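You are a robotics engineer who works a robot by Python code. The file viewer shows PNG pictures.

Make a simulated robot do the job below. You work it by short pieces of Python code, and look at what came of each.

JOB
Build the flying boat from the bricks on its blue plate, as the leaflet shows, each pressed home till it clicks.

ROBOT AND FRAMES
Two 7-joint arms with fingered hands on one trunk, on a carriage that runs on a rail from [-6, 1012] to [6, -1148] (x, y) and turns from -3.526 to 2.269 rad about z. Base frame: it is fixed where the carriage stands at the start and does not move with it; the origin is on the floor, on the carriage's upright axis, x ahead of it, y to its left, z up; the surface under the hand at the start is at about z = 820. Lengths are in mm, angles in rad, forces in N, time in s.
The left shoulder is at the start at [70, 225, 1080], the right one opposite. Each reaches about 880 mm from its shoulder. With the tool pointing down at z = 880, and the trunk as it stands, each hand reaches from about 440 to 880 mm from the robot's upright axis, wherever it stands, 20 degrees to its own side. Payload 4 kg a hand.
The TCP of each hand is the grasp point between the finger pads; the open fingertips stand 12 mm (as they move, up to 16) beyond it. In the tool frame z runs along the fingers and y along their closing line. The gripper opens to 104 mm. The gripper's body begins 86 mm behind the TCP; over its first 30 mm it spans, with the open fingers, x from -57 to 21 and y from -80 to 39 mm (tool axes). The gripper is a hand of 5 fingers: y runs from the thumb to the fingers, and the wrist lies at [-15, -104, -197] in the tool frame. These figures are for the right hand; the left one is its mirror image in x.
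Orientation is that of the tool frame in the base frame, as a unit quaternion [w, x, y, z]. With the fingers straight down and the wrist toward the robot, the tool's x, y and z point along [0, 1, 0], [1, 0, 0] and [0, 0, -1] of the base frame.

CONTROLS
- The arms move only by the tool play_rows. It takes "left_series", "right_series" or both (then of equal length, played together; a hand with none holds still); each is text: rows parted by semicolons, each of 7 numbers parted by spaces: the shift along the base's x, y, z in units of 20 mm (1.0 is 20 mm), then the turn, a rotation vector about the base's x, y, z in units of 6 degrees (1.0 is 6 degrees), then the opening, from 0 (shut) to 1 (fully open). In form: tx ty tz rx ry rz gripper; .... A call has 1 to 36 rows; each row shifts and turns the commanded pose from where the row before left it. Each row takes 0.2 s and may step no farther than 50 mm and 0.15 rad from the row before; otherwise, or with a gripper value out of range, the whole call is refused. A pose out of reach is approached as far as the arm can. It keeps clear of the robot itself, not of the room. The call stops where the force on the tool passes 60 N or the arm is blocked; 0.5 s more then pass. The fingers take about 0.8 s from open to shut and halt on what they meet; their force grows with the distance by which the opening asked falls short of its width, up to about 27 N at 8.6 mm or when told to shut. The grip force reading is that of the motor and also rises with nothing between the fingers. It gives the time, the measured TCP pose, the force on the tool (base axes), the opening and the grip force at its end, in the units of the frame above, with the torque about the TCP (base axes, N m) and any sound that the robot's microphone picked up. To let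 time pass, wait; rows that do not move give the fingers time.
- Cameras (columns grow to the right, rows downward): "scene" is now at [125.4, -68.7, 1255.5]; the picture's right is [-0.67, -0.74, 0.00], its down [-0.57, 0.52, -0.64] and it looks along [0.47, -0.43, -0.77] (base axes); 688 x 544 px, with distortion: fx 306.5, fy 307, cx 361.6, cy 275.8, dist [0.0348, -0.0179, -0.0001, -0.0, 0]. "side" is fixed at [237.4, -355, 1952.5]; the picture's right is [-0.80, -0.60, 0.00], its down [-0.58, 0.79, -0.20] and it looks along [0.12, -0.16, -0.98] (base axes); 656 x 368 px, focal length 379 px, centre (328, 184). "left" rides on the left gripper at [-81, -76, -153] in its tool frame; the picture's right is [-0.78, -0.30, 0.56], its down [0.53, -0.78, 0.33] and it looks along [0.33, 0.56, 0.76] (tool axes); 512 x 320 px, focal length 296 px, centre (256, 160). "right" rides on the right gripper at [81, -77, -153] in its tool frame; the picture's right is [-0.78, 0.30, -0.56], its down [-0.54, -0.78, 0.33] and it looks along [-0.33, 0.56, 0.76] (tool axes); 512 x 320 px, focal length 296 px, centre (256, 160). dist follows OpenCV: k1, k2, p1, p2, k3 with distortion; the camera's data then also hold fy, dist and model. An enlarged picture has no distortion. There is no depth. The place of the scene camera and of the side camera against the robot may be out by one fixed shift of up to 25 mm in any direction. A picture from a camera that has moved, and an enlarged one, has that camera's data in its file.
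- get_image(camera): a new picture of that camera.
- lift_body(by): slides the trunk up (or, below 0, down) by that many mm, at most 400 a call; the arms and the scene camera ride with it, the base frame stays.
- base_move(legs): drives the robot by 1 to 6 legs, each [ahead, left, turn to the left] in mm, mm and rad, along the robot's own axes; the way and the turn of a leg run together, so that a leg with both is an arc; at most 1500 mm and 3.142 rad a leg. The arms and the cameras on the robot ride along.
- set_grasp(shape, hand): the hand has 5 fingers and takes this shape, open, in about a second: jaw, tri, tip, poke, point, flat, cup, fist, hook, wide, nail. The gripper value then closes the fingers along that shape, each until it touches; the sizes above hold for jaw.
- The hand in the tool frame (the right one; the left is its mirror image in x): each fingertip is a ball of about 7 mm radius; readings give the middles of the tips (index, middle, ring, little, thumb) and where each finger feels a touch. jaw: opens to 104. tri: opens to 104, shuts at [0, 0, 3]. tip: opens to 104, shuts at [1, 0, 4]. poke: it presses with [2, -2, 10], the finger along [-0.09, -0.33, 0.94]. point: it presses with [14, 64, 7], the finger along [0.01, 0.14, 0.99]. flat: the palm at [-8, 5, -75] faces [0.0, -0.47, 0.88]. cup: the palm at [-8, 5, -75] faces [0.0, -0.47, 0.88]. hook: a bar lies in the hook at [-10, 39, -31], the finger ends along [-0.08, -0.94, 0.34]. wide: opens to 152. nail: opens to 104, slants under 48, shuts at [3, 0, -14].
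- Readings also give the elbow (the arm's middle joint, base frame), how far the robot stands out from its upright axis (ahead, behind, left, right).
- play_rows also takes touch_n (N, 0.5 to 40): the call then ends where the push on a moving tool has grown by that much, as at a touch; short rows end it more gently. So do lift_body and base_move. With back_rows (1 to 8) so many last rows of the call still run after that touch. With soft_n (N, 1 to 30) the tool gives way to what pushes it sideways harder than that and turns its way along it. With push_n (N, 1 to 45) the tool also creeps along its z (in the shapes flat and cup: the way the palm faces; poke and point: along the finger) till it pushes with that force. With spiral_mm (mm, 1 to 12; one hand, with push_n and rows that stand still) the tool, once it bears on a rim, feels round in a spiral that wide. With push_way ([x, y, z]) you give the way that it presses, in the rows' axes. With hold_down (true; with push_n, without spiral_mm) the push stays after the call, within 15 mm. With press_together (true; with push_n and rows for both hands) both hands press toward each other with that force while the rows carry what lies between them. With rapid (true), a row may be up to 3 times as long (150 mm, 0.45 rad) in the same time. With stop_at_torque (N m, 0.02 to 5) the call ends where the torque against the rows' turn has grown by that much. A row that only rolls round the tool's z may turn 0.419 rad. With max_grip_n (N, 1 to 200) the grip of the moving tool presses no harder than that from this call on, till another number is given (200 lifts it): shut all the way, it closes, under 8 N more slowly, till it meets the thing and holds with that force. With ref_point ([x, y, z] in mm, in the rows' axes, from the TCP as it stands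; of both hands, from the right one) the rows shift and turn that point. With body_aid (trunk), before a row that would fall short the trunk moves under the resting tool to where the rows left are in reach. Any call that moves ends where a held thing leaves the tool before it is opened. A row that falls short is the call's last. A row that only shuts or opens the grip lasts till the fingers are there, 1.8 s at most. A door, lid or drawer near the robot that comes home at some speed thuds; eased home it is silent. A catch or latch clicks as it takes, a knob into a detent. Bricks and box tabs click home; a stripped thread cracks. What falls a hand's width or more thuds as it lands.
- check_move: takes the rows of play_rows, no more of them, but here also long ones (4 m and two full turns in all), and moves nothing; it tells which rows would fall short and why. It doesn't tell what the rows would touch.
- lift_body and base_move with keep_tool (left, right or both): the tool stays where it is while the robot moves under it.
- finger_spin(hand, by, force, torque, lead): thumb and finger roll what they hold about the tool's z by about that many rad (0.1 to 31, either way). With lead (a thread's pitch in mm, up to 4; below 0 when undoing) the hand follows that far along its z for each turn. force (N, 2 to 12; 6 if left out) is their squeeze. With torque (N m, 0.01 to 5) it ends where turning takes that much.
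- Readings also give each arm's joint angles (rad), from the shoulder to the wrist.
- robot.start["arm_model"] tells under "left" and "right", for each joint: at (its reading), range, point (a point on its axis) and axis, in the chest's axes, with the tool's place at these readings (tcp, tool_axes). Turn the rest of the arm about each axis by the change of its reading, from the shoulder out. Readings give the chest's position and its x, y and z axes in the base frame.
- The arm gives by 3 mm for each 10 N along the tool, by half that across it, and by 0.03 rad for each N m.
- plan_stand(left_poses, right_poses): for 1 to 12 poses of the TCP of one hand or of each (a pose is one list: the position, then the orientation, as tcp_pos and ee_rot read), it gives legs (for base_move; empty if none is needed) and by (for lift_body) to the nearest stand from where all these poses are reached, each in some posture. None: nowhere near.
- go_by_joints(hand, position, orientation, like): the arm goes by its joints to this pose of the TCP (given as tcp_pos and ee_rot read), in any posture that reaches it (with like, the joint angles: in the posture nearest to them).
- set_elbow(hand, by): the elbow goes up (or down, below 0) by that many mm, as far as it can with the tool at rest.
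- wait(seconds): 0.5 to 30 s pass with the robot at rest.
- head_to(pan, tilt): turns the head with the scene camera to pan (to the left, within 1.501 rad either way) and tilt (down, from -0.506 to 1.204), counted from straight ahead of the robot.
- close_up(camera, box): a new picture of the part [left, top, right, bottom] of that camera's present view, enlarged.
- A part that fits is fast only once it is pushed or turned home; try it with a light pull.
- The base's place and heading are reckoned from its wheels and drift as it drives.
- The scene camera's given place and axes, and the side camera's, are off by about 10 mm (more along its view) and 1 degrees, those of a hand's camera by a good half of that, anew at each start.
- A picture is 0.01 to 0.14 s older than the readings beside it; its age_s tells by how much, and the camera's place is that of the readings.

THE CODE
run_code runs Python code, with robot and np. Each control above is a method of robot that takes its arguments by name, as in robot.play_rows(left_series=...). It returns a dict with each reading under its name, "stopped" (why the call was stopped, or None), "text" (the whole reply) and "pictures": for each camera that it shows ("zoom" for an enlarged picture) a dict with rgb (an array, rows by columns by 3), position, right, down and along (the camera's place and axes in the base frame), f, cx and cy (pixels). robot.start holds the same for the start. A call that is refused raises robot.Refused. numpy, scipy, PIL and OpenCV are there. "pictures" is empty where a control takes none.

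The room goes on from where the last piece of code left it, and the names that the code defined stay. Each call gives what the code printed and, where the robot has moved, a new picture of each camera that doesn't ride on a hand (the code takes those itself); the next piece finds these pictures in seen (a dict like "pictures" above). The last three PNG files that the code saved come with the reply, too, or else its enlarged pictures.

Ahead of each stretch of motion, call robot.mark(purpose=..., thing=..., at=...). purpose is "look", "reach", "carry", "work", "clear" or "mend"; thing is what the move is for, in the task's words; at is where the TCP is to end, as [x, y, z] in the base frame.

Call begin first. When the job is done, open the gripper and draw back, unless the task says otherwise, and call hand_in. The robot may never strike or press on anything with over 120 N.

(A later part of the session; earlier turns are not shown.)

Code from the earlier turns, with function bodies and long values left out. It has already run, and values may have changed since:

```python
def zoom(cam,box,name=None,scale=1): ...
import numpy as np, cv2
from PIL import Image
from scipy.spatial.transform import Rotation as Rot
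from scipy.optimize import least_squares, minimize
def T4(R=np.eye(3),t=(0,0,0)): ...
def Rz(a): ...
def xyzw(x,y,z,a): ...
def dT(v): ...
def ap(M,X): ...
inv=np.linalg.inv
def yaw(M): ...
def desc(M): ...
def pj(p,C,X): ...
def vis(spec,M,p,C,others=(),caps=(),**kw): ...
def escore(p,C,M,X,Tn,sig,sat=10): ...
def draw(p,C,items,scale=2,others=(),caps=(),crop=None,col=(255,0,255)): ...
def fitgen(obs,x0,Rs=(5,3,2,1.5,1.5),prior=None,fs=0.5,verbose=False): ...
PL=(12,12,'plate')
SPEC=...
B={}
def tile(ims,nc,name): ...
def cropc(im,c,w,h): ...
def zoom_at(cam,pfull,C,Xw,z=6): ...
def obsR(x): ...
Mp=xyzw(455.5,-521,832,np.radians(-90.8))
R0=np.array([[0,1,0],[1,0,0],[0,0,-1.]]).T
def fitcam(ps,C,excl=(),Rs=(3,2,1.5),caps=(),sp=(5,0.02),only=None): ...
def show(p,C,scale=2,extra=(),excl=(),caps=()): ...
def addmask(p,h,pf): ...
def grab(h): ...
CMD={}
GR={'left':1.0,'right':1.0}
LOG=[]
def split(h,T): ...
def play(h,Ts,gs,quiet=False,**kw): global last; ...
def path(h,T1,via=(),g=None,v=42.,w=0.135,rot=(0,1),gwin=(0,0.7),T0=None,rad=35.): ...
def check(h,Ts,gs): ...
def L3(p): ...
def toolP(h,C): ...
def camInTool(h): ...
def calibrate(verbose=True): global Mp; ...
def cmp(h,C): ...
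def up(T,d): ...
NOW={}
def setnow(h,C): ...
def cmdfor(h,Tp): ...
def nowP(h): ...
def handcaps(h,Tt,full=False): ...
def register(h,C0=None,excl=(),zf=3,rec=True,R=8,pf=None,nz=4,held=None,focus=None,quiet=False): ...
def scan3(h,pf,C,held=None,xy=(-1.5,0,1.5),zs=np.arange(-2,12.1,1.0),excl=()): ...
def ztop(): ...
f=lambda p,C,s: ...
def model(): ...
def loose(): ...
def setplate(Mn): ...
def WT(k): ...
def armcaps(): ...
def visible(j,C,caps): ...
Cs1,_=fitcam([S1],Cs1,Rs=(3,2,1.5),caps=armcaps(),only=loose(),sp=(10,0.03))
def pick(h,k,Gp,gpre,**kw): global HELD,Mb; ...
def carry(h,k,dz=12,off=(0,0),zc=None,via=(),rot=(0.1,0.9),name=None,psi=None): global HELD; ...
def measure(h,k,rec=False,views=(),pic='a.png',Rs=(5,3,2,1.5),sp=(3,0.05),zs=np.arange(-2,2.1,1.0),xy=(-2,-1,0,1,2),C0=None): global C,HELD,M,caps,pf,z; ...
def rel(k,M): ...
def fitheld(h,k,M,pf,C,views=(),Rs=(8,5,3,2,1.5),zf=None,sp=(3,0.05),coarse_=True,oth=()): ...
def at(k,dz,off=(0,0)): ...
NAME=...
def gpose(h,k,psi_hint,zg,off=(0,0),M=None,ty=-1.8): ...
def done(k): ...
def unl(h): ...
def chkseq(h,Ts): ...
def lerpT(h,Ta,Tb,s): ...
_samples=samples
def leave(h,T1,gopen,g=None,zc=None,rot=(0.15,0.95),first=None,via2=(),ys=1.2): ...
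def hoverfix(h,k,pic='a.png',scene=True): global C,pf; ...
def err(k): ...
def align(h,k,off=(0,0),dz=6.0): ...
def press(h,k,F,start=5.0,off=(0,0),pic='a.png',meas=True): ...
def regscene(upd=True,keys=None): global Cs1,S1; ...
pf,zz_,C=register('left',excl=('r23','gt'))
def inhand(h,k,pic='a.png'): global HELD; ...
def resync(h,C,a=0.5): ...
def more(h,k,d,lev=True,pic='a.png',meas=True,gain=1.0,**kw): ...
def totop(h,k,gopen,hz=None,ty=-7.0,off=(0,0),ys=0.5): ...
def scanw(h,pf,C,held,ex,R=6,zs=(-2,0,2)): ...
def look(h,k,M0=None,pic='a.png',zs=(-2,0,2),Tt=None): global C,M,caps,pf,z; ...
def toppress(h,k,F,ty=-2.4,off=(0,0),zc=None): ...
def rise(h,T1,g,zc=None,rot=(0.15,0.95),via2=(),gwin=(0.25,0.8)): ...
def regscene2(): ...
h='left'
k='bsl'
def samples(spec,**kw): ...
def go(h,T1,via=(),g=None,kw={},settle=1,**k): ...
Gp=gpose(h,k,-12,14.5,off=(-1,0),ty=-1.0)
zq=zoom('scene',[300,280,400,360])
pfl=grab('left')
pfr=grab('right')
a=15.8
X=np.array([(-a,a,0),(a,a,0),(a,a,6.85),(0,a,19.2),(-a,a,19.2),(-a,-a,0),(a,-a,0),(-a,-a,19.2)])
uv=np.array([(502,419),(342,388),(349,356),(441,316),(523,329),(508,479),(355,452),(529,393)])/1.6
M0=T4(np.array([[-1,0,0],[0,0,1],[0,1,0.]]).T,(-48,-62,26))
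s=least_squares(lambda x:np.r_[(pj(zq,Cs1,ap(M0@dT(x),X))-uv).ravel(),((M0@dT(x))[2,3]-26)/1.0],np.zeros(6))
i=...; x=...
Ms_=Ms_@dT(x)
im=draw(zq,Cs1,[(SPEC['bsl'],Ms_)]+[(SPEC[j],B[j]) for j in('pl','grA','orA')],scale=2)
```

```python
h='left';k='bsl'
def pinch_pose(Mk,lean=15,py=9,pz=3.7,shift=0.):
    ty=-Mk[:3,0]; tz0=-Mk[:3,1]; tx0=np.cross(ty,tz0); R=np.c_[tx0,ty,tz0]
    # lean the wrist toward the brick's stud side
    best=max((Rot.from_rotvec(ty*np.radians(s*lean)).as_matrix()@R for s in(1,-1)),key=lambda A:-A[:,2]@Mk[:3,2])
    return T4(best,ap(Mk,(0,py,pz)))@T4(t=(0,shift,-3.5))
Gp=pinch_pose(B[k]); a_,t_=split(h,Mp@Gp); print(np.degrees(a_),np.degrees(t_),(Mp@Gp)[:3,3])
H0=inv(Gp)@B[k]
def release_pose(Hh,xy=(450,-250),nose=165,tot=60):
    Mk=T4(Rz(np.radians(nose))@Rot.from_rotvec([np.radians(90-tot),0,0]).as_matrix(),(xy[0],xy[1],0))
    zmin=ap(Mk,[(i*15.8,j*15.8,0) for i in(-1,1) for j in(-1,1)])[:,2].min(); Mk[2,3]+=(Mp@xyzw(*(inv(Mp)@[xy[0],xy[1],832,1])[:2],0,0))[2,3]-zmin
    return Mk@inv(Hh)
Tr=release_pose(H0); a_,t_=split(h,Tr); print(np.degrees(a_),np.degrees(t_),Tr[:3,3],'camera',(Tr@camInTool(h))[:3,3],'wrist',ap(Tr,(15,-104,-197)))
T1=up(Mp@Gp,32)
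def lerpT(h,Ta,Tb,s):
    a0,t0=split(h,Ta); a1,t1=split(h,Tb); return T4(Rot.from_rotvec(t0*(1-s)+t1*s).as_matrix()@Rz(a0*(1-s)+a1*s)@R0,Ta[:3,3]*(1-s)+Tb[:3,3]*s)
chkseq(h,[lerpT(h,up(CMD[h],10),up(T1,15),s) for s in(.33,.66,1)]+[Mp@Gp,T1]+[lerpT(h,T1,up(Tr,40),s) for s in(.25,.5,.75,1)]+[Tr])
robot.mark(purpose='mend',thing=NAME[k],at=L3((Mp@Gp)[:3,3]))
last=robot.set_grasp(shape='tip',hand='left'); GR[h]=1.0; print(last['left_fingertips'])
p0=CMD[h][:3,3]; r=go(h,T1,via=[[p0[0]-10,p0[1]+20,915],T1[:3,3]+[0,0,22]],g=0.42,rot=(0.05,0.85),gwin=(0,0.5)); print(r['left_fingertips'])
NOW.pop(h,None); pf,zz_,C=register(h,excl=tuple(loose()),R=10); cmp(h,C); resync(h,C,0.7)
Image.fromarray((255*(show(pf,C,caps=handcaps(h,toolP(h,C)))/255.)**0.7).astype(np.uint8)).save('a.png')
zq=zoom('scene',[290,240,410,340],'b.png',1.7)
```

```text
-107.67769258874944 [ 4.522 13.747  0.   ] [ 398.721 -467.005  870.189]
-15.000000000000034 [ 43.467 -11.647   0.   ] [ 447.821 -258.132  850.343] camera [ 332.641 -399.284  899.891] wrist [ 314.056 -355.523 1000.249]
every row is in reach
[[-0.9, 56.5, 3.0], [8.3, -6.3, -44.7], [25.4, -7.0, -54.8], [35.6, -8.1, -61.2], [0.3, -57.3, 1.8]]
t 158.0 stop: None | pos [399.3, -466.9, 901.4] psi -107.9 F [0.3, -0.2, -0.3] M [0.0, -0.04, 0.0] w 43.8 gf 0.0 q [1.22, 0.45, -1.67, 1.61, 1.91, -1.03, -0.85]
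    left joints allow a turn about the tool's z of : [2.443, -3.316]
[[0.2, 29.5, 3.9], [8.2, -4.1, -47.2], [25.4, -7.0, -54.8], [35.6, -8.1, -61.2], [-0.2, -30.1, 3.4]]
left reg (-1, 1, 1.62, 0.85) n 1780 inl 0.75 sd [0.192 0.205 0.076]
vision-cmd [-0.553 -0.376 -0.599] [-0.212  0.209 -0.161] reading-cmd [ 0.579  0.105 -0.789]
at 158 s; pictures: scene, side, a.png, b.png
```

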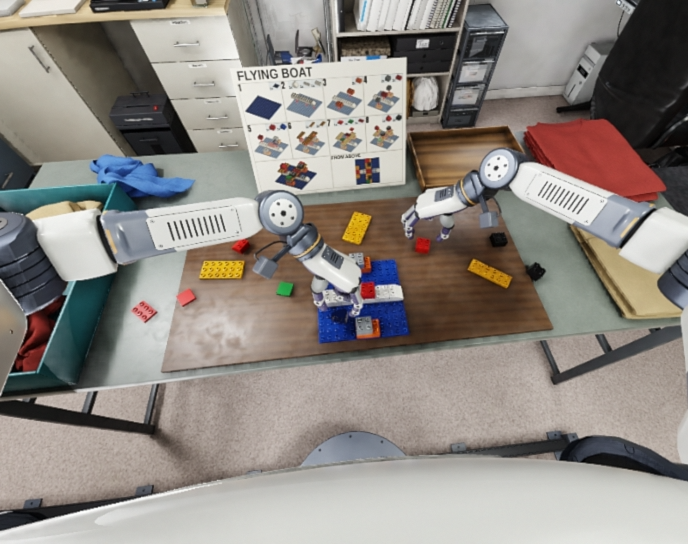

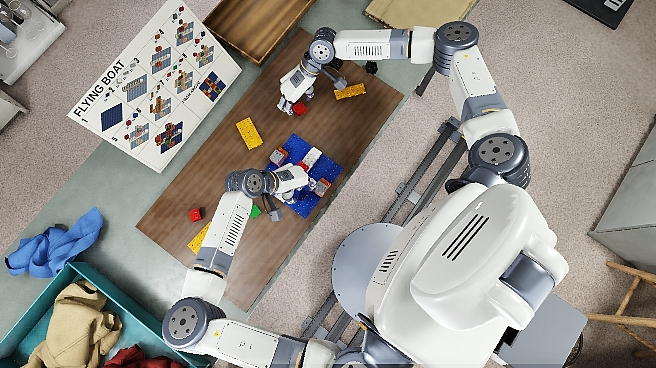

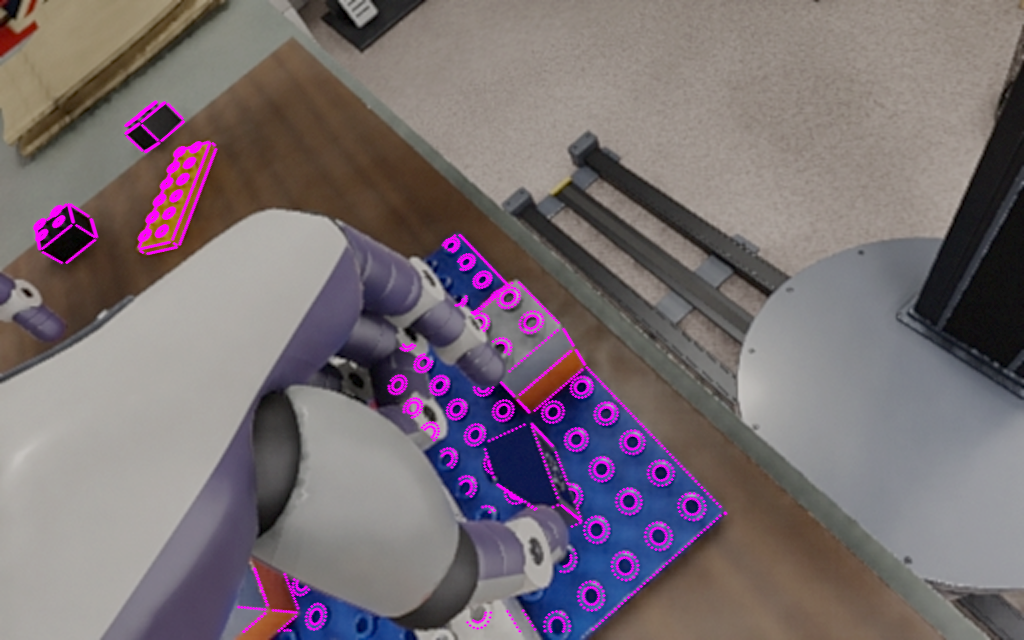

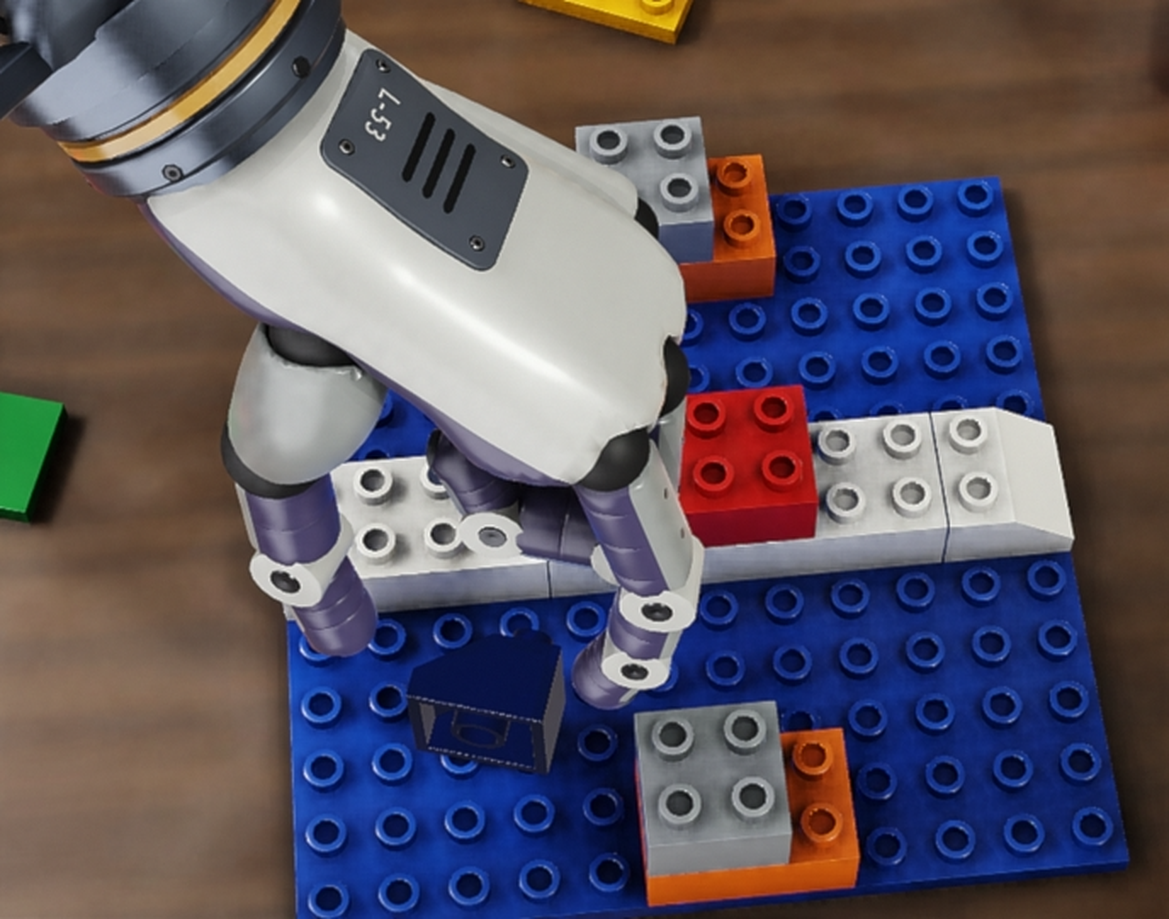

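```python
zp=regscene(); caps=handcaps(h,toolP(h,C)); zh=addmask(zoom_at(h,pf,C,B[k][:3,3],z=3.5),h,pf)
x,i=fitgen(lambda x:[(zp,Cs1,SPEC[k],B[k]@dT(x),(),caps,dict(step=0.8)),(zh,C,SPEC[k],B[k]@dT(x),(),caps,dict(step=0.8))],np.zeros(6),Rs=(4,2,1.5),prior=lambda x:np.r_[((B[k]@dT(x))[2,3]-26)/0.5]); print(x[:3],np.degrees(x[3:]),i['inl']); B[k]=B[k]@dT(x)
Gp=pinch_pose(B[k],shift=-0.7); T1=cmdfor(h,Gp)
r=go(h,T1,g=0.37,gwin=(0,0.4),v=8,kw=dict(touch_n=3))
pf,zz_,C=register(h,C0=nowP(h)@camInTool(h),excl=tuple(loose()),R=4,rec=False); setnow(h,C); Tt=toolP(h,C)
print('tips in brick',ap(inv(B[k])@Tt,np.array(last['left_fingertips'])[[0,4]]),'tcp',ap(inv(B[k]),Tt[:3,3]),'wanted',ap(inv(B[k]),Gp[:3,3]))
zh=addmask(zoom_at(h,pf,C,B[k][:3,3],z=3.2),h,pf); Image.fromarray((255*(show(zh,C,caps=handcaps(h,Tt))/255.)**0.6).astype(np.uint8)).save('a.png')
zq=zoom('scene',[300,270,390,340],'b.png',1.5)
```

```text
scene cam [ -25.169 -320.081  628.874] plate pos [ 3.95 -5.19  0.  ] yaw 0.59 tilt(zx,zy)  n 4631 inl 0.83
[ 0.018  0.577 -0.285] [ 0.376  0.41  -0.115] 0.8576779026217228
t 160.0 stop: stopped in row 5 (left hand): the force on the tool changed by as much as was asked; the commanded pose now lies on the row's line, as far along as the tool got | pos [398.6, -465.8, 874.4] psi -107.4 F [0.2, -0.1, 0.9] M [-0.04, 0.03, 0.04] w 35.6 gf 0.1 q [1.17, 0.43, -1.68, 1.56, 1.88, -1.01, -0.88]
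    left_touch : [[-0.4, 36.0, -7.7], None, None, None, None]
    left joints allow a turn about the tool's z of : [2.443, -3.316]
    stopped in row 5 (left hand) : the force on the tool changed by as much as was asked; the commanded pose now lies on the row's line, as far along as the tool got
left reg (1, 1, 1.54, 1.1) n 2274 inl 0.68 sd [0.17  0.164 0.058]
tips in brick [[-25.872  11.186   2.112]
 [ 26.822  12.429   3.199]] tcp [-0.092 14.884  4.303] wanted [ 0.7   12.381  4.606]
at 160 s; pictures: scene, side, a.png, b.png
```

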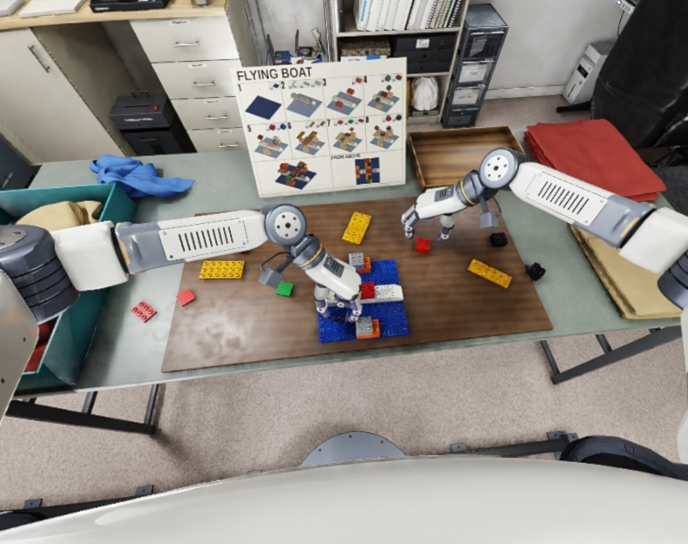

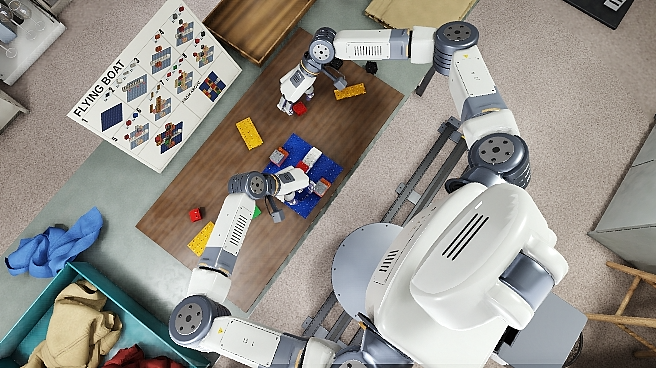

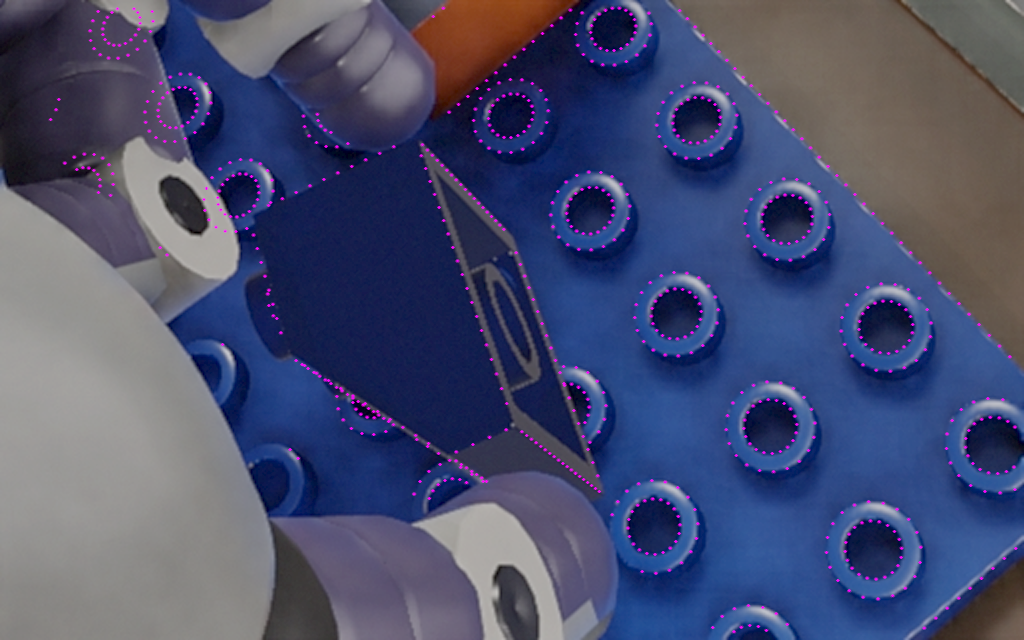

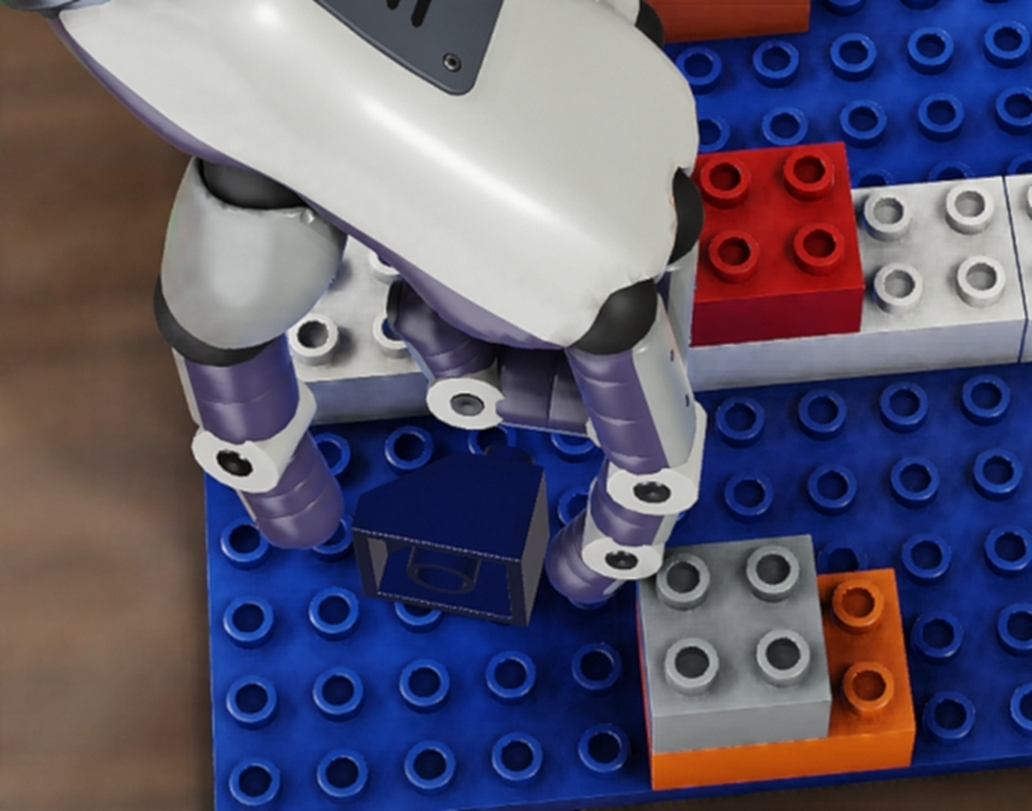

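```python
Gp=pinch_pose(B[k],py=8.7,pz=3.9,shift=-0.3); T0=CMD[h].copy(); T1=cmdfor(h,Gp); Tm=lerpT(h,T0,T1,0.3); Tm[:2,3]=T1[:2,3]; Tm[2,3]=T0[2,3]
r=play(h,[Tm,lerpT(h,Tm,T1,0.5),T1,T1,T1],[0.335,0.335,0.335,0.335,0.0],max_grip_n=8); print(r['left_fingertips'])
HELD=inv(Gp)@B[k]; Mb=B.pop(k); inhand(h,k)
im=np.array(Image.open('a.png')); Image.fromarray((255*(im/255.)**0.6).astype(np.uint8)).save('a.png')
print('tips in brick',ap(inv(HELD),np.array(last['left_fingertips'])[[0,4]]))
zq=zoom('scene',[300,270,390,340],'b.png',1.5)
```

```text
t 161.9 stop: None | pos [398.2, -466.4, 871.7] psi -107.3 F [-0.1, -0.6, -0.1] M [0.01, 0.01, 0.0] w 27.2 gf 8.3 q [1.17, 0.43, -1.68, 1.56, 1.88, -1.01, -0.88]
    left_mean force : [0.11, 0.07, 0.22]
    left_touch : [[-0.1, 16.0, 4.1], None, None, None, [-0.2, -16.1, 3.1]]
    right_mean force : [-0.11, -0.02, 0.28]
    left joints allow a turn about the tool's z of : [2.269, -3.491]
[[-0.8, 20.9, 4.1], [7.5, -4.1, -51.8], [25.2, -6.8, -59.6], [34.4, -8.1, -65.9], [-0.7, -21.2, 2.8]]
held fit n 148 inl 0.93 med 0.12 sd [0.331 0.667 0.185] [0.168 0.233 0.596]
  moved in hand pos [-1.55 -2.88  1.24] yaw -3.09 tilt(zx,zy) -3.64 -0.36 | tool in brick [ 1.259 15.072  3.344]
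tips in brick [[-19.483  10.193   2.867]
 [ 22.433  13.668   0.614]]
at 162 s; pictures: scene, side, a.png, b.png
```

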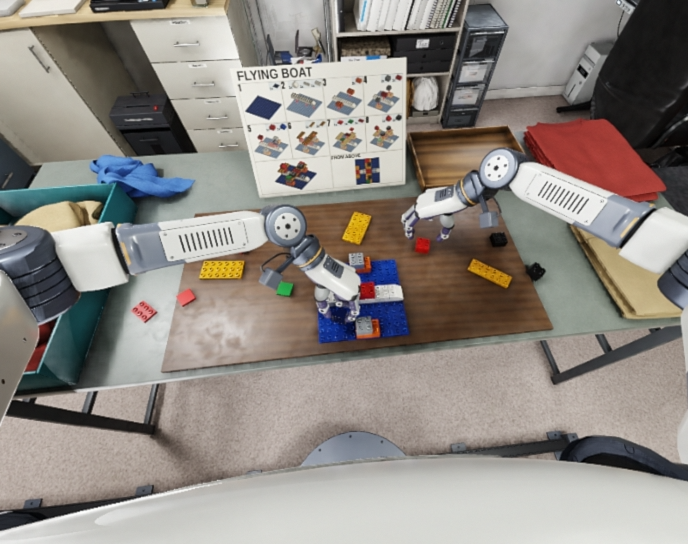

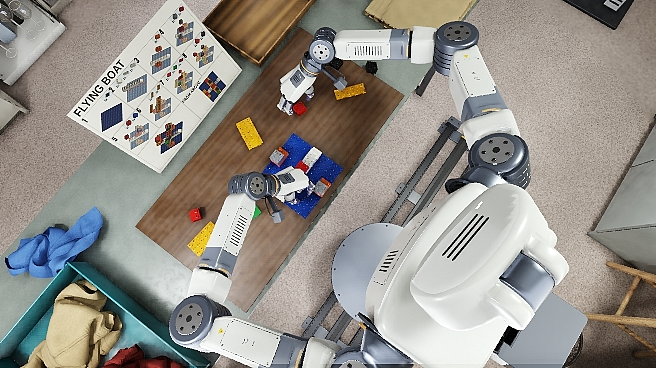

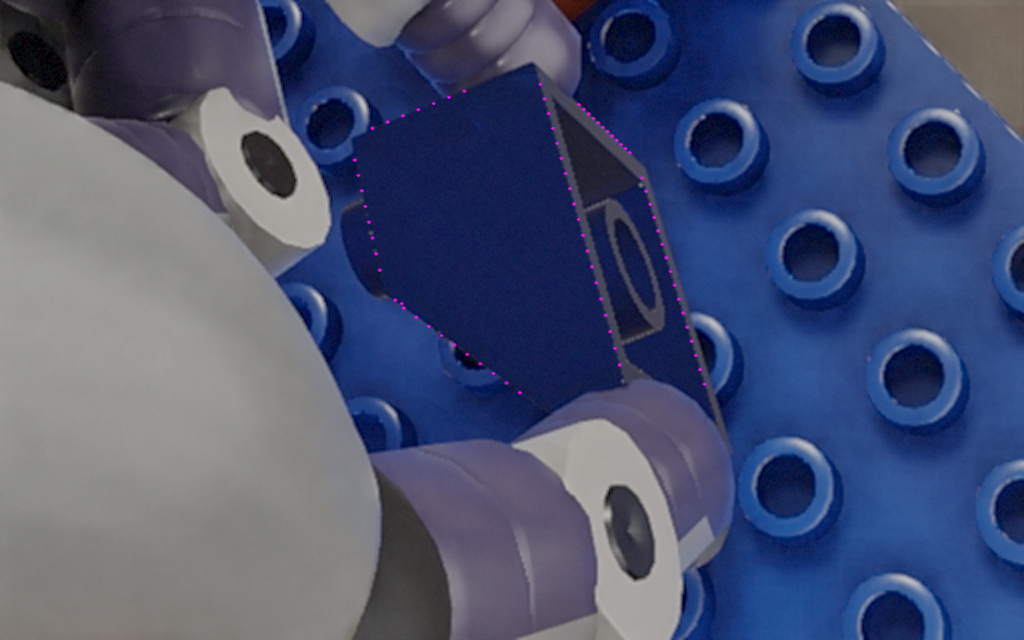

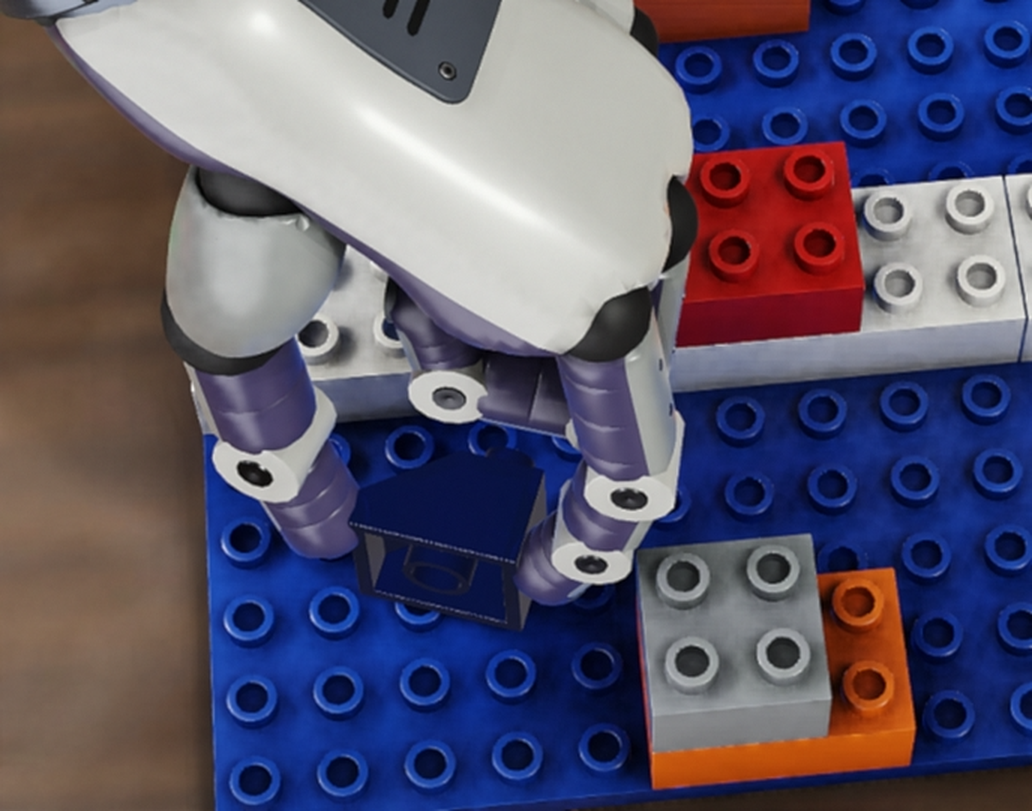

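```python
pf,zz_,C=register(h,C0=nowP(h)@camInTool(h),excl=tuple(loose()),R=0,rec=False,held=(k,inv(camInTool(h))@HELD)); setnow(h,C); Tt=toolP(h,C)
caps=handcaps(h,Tt); zh=addmask(zoom_at(h,pf,C,Mb[:3,3],z=3.5),h,pf)
Cq,i=fitcam([zq],Cs1,caps=armcaps(),only=model(),sp=(1,0.002)); print(i['inl'])
M0=Mb.copy()
x,i=fitgen(lambda x:[(zq,Cq,SPEC[k],M0@dT(x),(),caps,dict(step=0.8)),(zh,C,SPEC[k],M0@dT(x),(),caps,dict(step=0.8))],np.zeros(6),Rs=(8,6,4,2,1.5),prior=lambda x:np.r_[((M0@dT(x))[2,3]-26)/1.0]); print(x[:3],np.degrees(x[3:]),i['inl']); M=M0@dT(x)
HELD=inv(Tt)@M; print('tips in brick',ap(inv(HELD),np.array(last['left_fingertips'])[[0,4]]))
g=lambda im:(255*(im/255.)**0.6).astype(np.uint8)
tile([g(draw(zh,C,[(SPEC[k],M)],caps=caps,scale=1.6)),g(cropc(draw(zq,Cq,[(SPEC[k],M)],caps=caps,scale=2),pj(zq,Cq,M[:3,3])[0]*2,800,500))],1,'a.png')
```

```text
left reg None n 1773 inl 0.75 sd [0.189 0.171 0.058]
0.7753828701077708
[ 0.913 -0.075 -0.146] [-0.372 -2.912  0.93 ] 0.7631578947368421
tips in brick [[-20.516   8.981   3.247]
 [ 21.561   9.853   1.549]]
at 162 s; pictures: a.png
```

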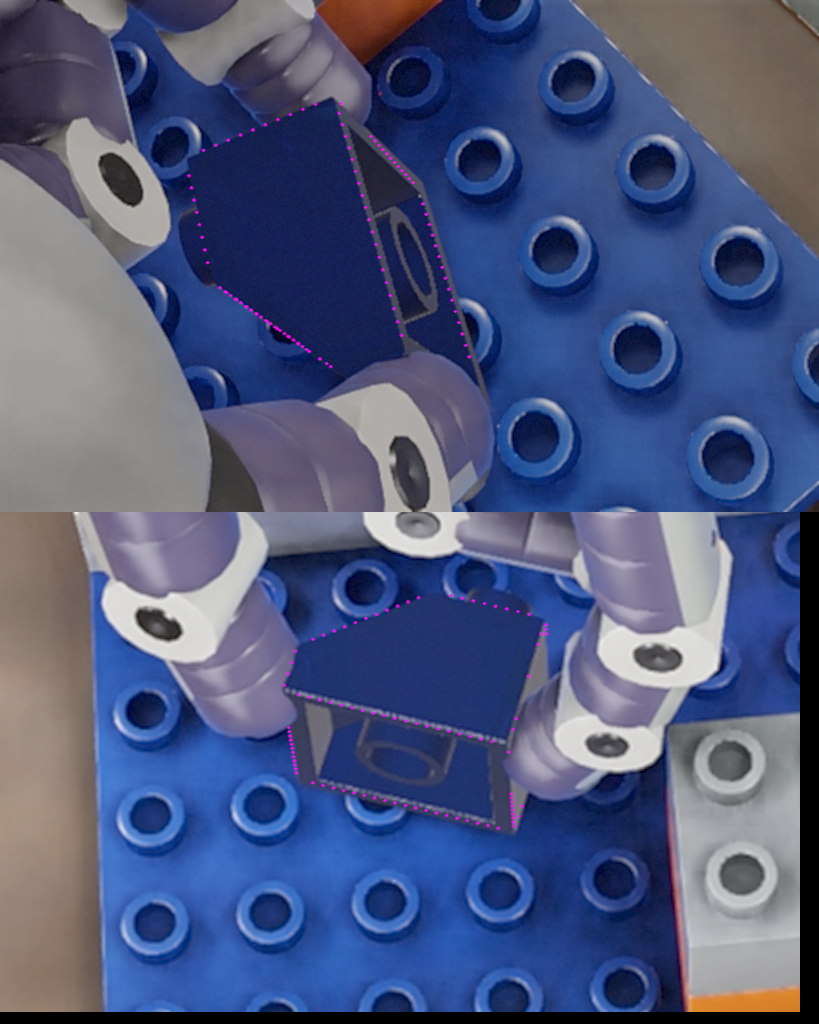

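```python
def inhand2(h,k,pic='a.png',gam=0.6):
    global HELD
    pf=grab(h); Tt=np.eye(4); Cc=camInTool(h); caps=handcaps(h,Tt); z=addmask(zoom_at(h,pf,Cc,HELD[:3,3],z=3.3),h,pf); H0=HELD.copy()
    x,i=fitgen(lambda x:[(z,Cc,SPEC[k],H0@dT(x),(),caps,dict(step=0.8))],np.zeros(6),Rs=(8,5,3,2,1.5),prior=lambda x:np.r_[x[:3]/0.6,x[3:]/0.05]); HELD=H0@dT(x)
    print('moved in hand',x[:3],np.degrees(x[3:]),'inl %.2f'%i['inl'],'tips in brick',ap(inv(HELD),np.array(last[h+'_fingertips'])[[0,4]]).round(1).tolist())
    if pic: Image.fromarray((255*(draw(z,Cc,[(SPEC[k],HELD)],caps=caps)/255.)**gam).astype(np.uint8)).save(pic)
robot.mark(purpose='mend',thing=NAME[k],at=L3(Tr[:3,3]))
T1=CMD[h].copy(); T1[:3,3]+=[0,4,11]; r=go(h,T1,v=4); inhand2(h,k)
```

```text
t 162.9 stop: None | pos [398.3, -463.4, 881.8] psi -107.2 F [1.2, -0.7, -0.7] M [-0.02, 0.03, 0.03] w 27.1 gf 8.2 q [1.18, 0.45, -1.67, 1.58, 1.88, -1.02, -0.87]
    left_touch : [[-0.2, 15.3, 4.3], None, None, None, [0.1, -16.6, 2.9]]
    left joints allow a turn about the tool's z of : [2.443, -3.316]
moved in hand [-0.516 -0.815  0.526] [ 0.161  1.204 -0.63 ] inl 0.81 tips in brick [[-20.3, 9.5, 3.5], [21.9, 10.9, 1.5]]
at 163 s; pictures: scene, side, a.png
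```

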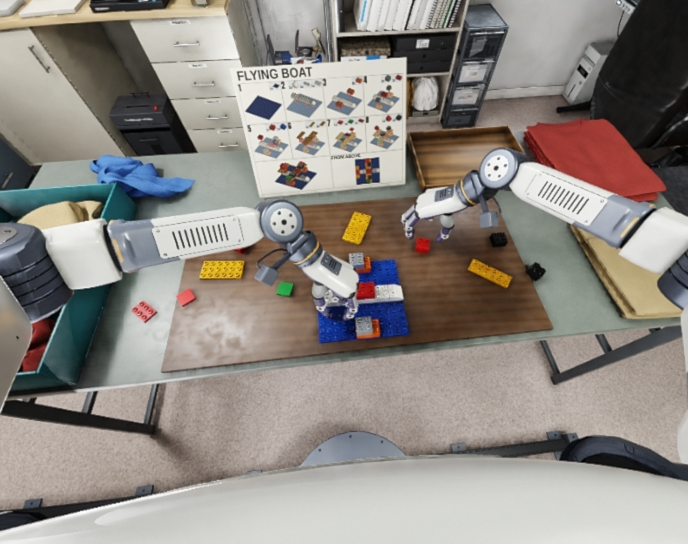

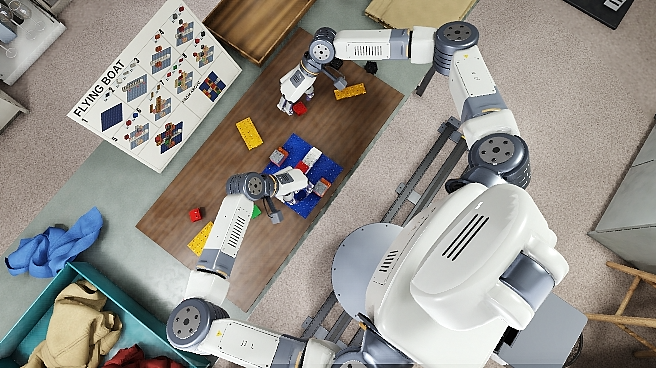

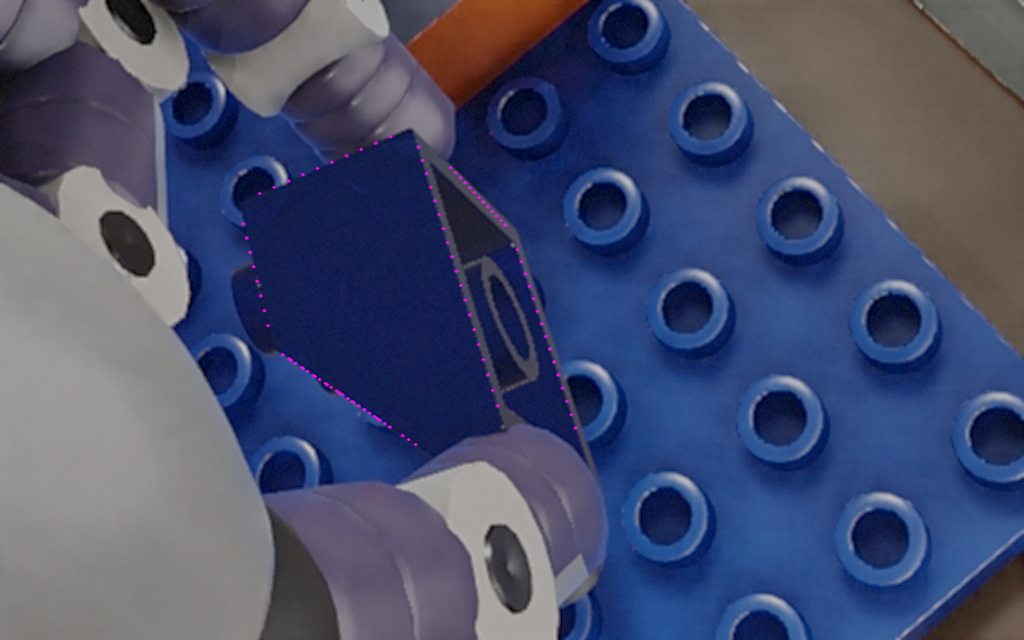

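```python
def release_pose(Hh,xy=(450,-250),nose=165,tot=60):
    Mk=T4(Rz(np.radians(nose))@Rot.from_rotvec([np.radians(90-tot),0,0]).as_matrix(),(xy[0],xy[1],0))
    zmin=ap(Mk,[(i*15.8,j*15.8,0) for i in(-1,1) for j in(-1,1)])[:,2].min(); Mk[2,3]+=(Mp@xyzw(*(inv(Mp)@[xy[0],xy[1],832,1])[:2],0,0))[2,3]-zmin
    return Mk@inv(Hh)
Tr=release_pose(HELD,tot=61); a_,t_=split(h,Tr); print(np.degrees(a_),np.degrees(t_),Tr[:3,3],'camera',(Tr@camInTool(h))[:3,3])
T1=up(Tr,10); Ts,gs=path(h,T1,via=[(404,-385,882)],v=22,w=0.11,rot=(0.33,0.98)); print(len(Ts),'min cam z',min((T@camInTool(h))[2,3] for T in Ts))
r=go(h,T1,via=[(404,-385,882)],v=22,w=0.11,rot=(0.33,0.98)); inhand2(h,k)
zq=zoom('scene',[190,255,310,350],'b.png',1.5)
```

```text
-13.449994238950701 [ 44.26  -12.217  -0.   ] [ 446.657 -259.471  849.464] camera [ 332.58  -402.968  894.552]
21 min cam z 904.5515720772315
t 167.5 stop: None | pos [445.6, -260.8, 859.2] psi -13.4 F [-0.4, 0.0, -0.6] M [0.02, -0.02, -0.01] w 27.1 gf 8.5 q [1.06, 0.57, -1.97, 2.02, 0.04, -1.84, 1.19]
    left_touch : [[0.2, 15.7, 3.3], None, None, None, [0.1, -16.2, 3.7]]
    left joints allow a turn about the tool's z of : [4.363, -0.175]
moved in hand [-0.101 -0.797 -0.297] [1.286 0.252 1.245] inl 0.98 tips in brick [[-18.8, 10.9, 3.6], [22.3, 11.3, 1.6]]
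at 168 s; pictures: scene, side, a.png, b.png
```

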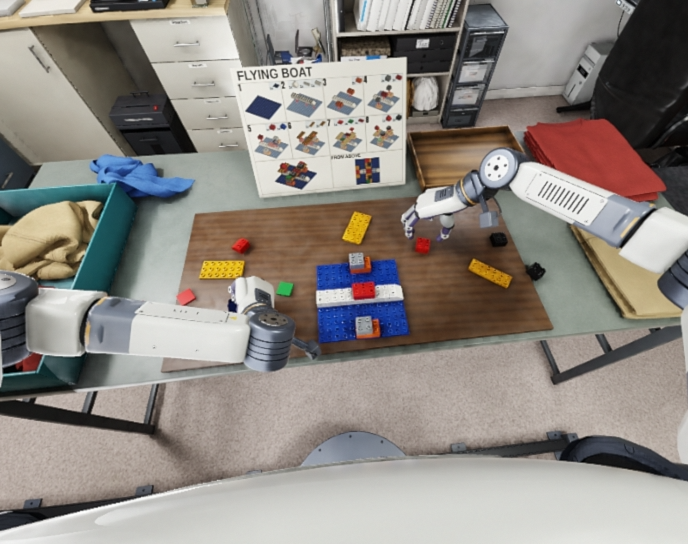

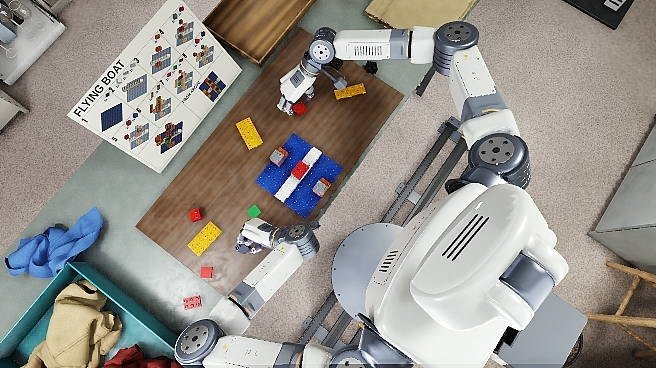

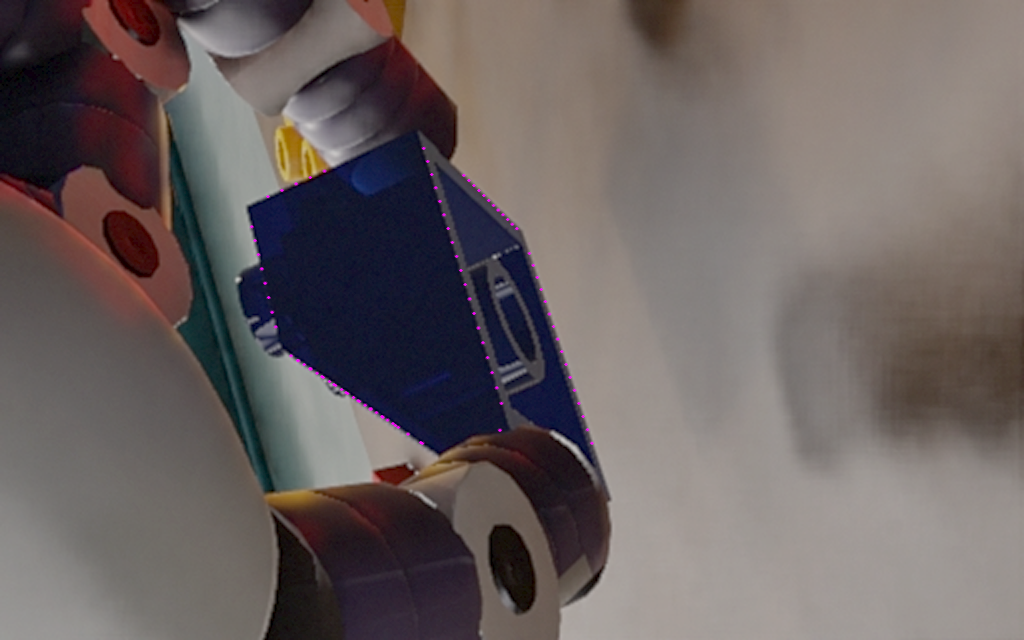

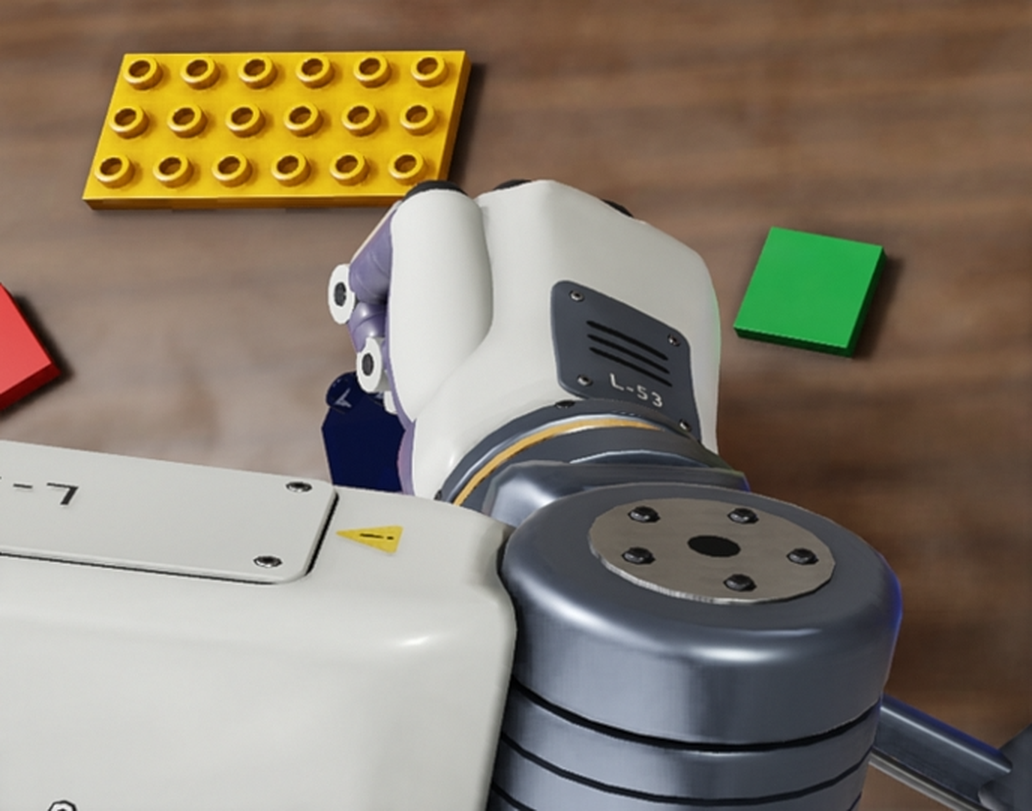

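```python
r=go(h,up(CMD[h],-13),v=3,kw=dict(touch_n=4)); inhand2(h,k,pic=None)
Mrel=inv(Mp)@CMD[h]@HELD; print(desc(Mrel))
T0=CMD[h].copy(); r=play(h,[T0,T0,T0],[0.34,0.46,0.46])
pf=grab(h); Image.fromarray((255*(draw(pf,np.eye(4),[])/255.)**0.7).astype(np.uint8)).save('a.png')
```

```text
t 169.7 stop: None | pos [445.1, -260.0, 846.2] psi -13.6 F [-0.6, 0.4, 1.1] M [0.03, -0.02, -0.03] w 27.1 gf 8.2 q [1.05, 0.56, -1.99, 1.99, 0.04, -1.81, 1.21]
    left_touch : [[0.5, 16.3, 3.9], None, None, None, [-0.3, -16.0, 3.5]]
    left joints allow a turn about the tool's z of : [4.363, -0.349]
moved in hand [-1.167 -0.125 -0.137] [-2.716 -0.61  -3.343] inl 0.64 tips in brick [[-18.2, 9.8, 4.4], [22.8, 12.6, 2.1]]
pos [-263.28  -10.47    3.82] yaw -106.10 tilt(zx,zy) -25.74 6.76
t 171.7 stop: None | pos [444.9, -260.0, 845.9] psi -13.7 F [0.2, -0.7, 0.2] M [0.01, 0.0, -0.02] w 47.0 gf 0.2 q [1.05, 0.56, -1.99, 1.99, 0.04, -1.81, 1.22]
    left_mean force : [0.04, -0.07, 0.23]
    right_mean force : [0.0, 0.01, -0.08]
    left joints allow a turn about the tool's z of : [4.363, -0.349]
at 172 s; pictures: scene, side, a.png
```

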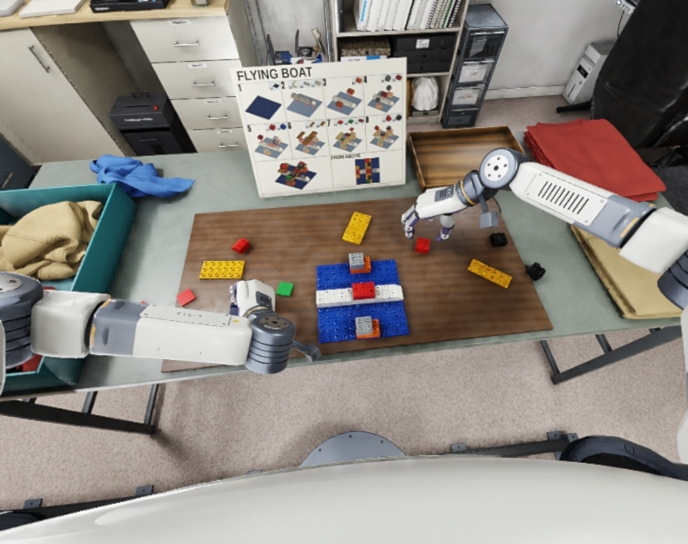

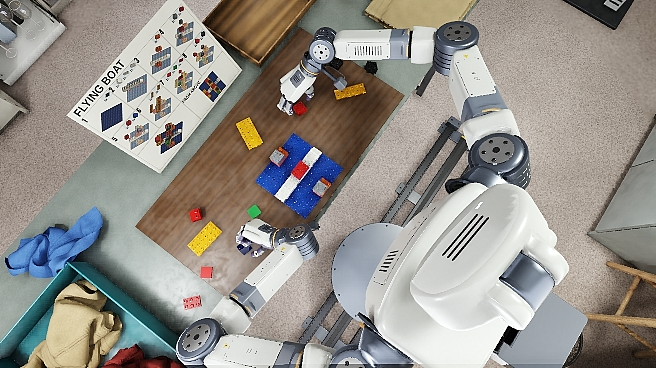

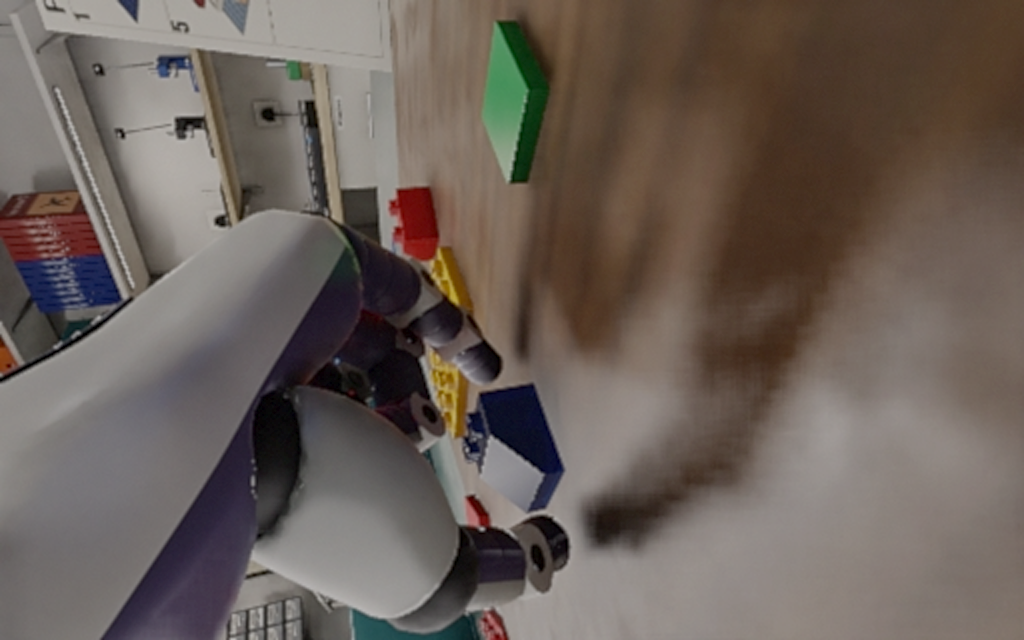

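```python
c=ap(Mrel,(0,-15.8,0)); a_=yaw(Mrel); B[k]=xyzw(c[0],c[1],0,a_)@xyzw(0,15.8,0,0); print(desc(Mp@B[k]))
Gp=gpose(h,k,-105,12.5,off=(-2.5,0),ty=-0.7); T1=up(Mp@Gp,45)
robot.mark(purpose='mend',thing=NAME[k],at=L3((Mp@Gp)[:3,3]))
T0=CMD[h].copy(); r=go(h,up(T0,36),v=14,settle=0)
r=go(h,T1,g=0.5,w=0.14)
last=robot.set_grasp(shape='tri',hand='left'); GR[h]=1.0
zp=regscene(); NOW.pop(h,None)
pf,zz_,C=register(h,excl=('bsl',)); cmp(h,C); resync(h,C,0.7); caps=handcaps(h,toolP(h,C))
zh=addmask(zoom_at(h,pf,C,B[k][:3,3]+[0,0,8],z=3),h,pf); X,Tn,K=vis(SPEC[k],B[k],zh,C,(),caps,step=1.5)
b=max((escore(zh,C,B[k]@xyzw(dx,dy,0,np.radians(da)),X,Tn,2.0).mean(),dx,dy,da) for dx in np.arange(-6,6.1,.75) for dy in np.arange(-8,8.1,.75) for da in np.arange(-12,12.1,2)); print(b); B[k]=B[k]@xyzw(b[1],b[2],0,np.radians(b[3]))
x,i=fitgen(lambda x:[(zh,C,SPEC[k],B[k]@xyzw(x[0],x[1],0,x[2]),(),caps,dict(step=1))],np.zeros(3),Rs=(4,2,1.5)); B[k]=B[k]@xyzw(x[0],x[1],0,x[2]); print(x,i['inl'],desc(Mp@B[k]))
Image.fromarray((255*(show(zh,C,caps=caps)/255.)**0.6).astype(np.uint8)).save('a.png')
```

```text
pos [ 450.94 -251.48  832.26] yaw 162.99 tilt(zx,zy) 0.00 -0.12
t 173.2 stop: None | pos [446.0, -259.8, 881.8] psi -13.7 F [-0.5, 0.0, -0.2] M [-0.03, 0.01, 0.03] w 47.1 gf 0.0 q [1.11, 0.59, -1.97, 2.08, 0.08, -1.86, 1.18]
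    left joints allow a turn about the tool's z of : [4.363, -0.175]
t 176.4 stop: None | pos [451.9, -252.3, 888.6] psi -106.9 F [-0.5, -0.1, 0.4] M [0.03, -0.01, 0.0] w 51.2 gf 0.1 q [1.38, 0.94, -1.89, 1.66, 2.12, -0.92, -1.48]
    left joints allow a turn about the tool's z of : [2.269, -0.698]
scene cam [ -24.408 -320.051  628.124] plate pos [ 4.06 -5.15  0.  ] yaw 0.61 tilt(zx,zy)  n 4989 inl 0.85
left reg (-1, -1, 1.63, 0.95) n 5133 inl 0.77 sd [0.078 0.121 0.147]
vision-cmd [-1.562 -0.382 -1.712] [ 0.092 -0.051  0.235] reading-cmd [-1.538 -0.732 -1.36 ]
(np.float32(1.4777954), np.float64(3.0), np.float64(-1.25), np.float64(4.0))
[-0.318  0.209 -0.004] 0.5043103448275862 pos [ 448.7  -249.68  832.26] yaw 166.76 tilt(zx,zy) 0.00 -0.12
at 177 s; pictures: scene, side, a.png
```

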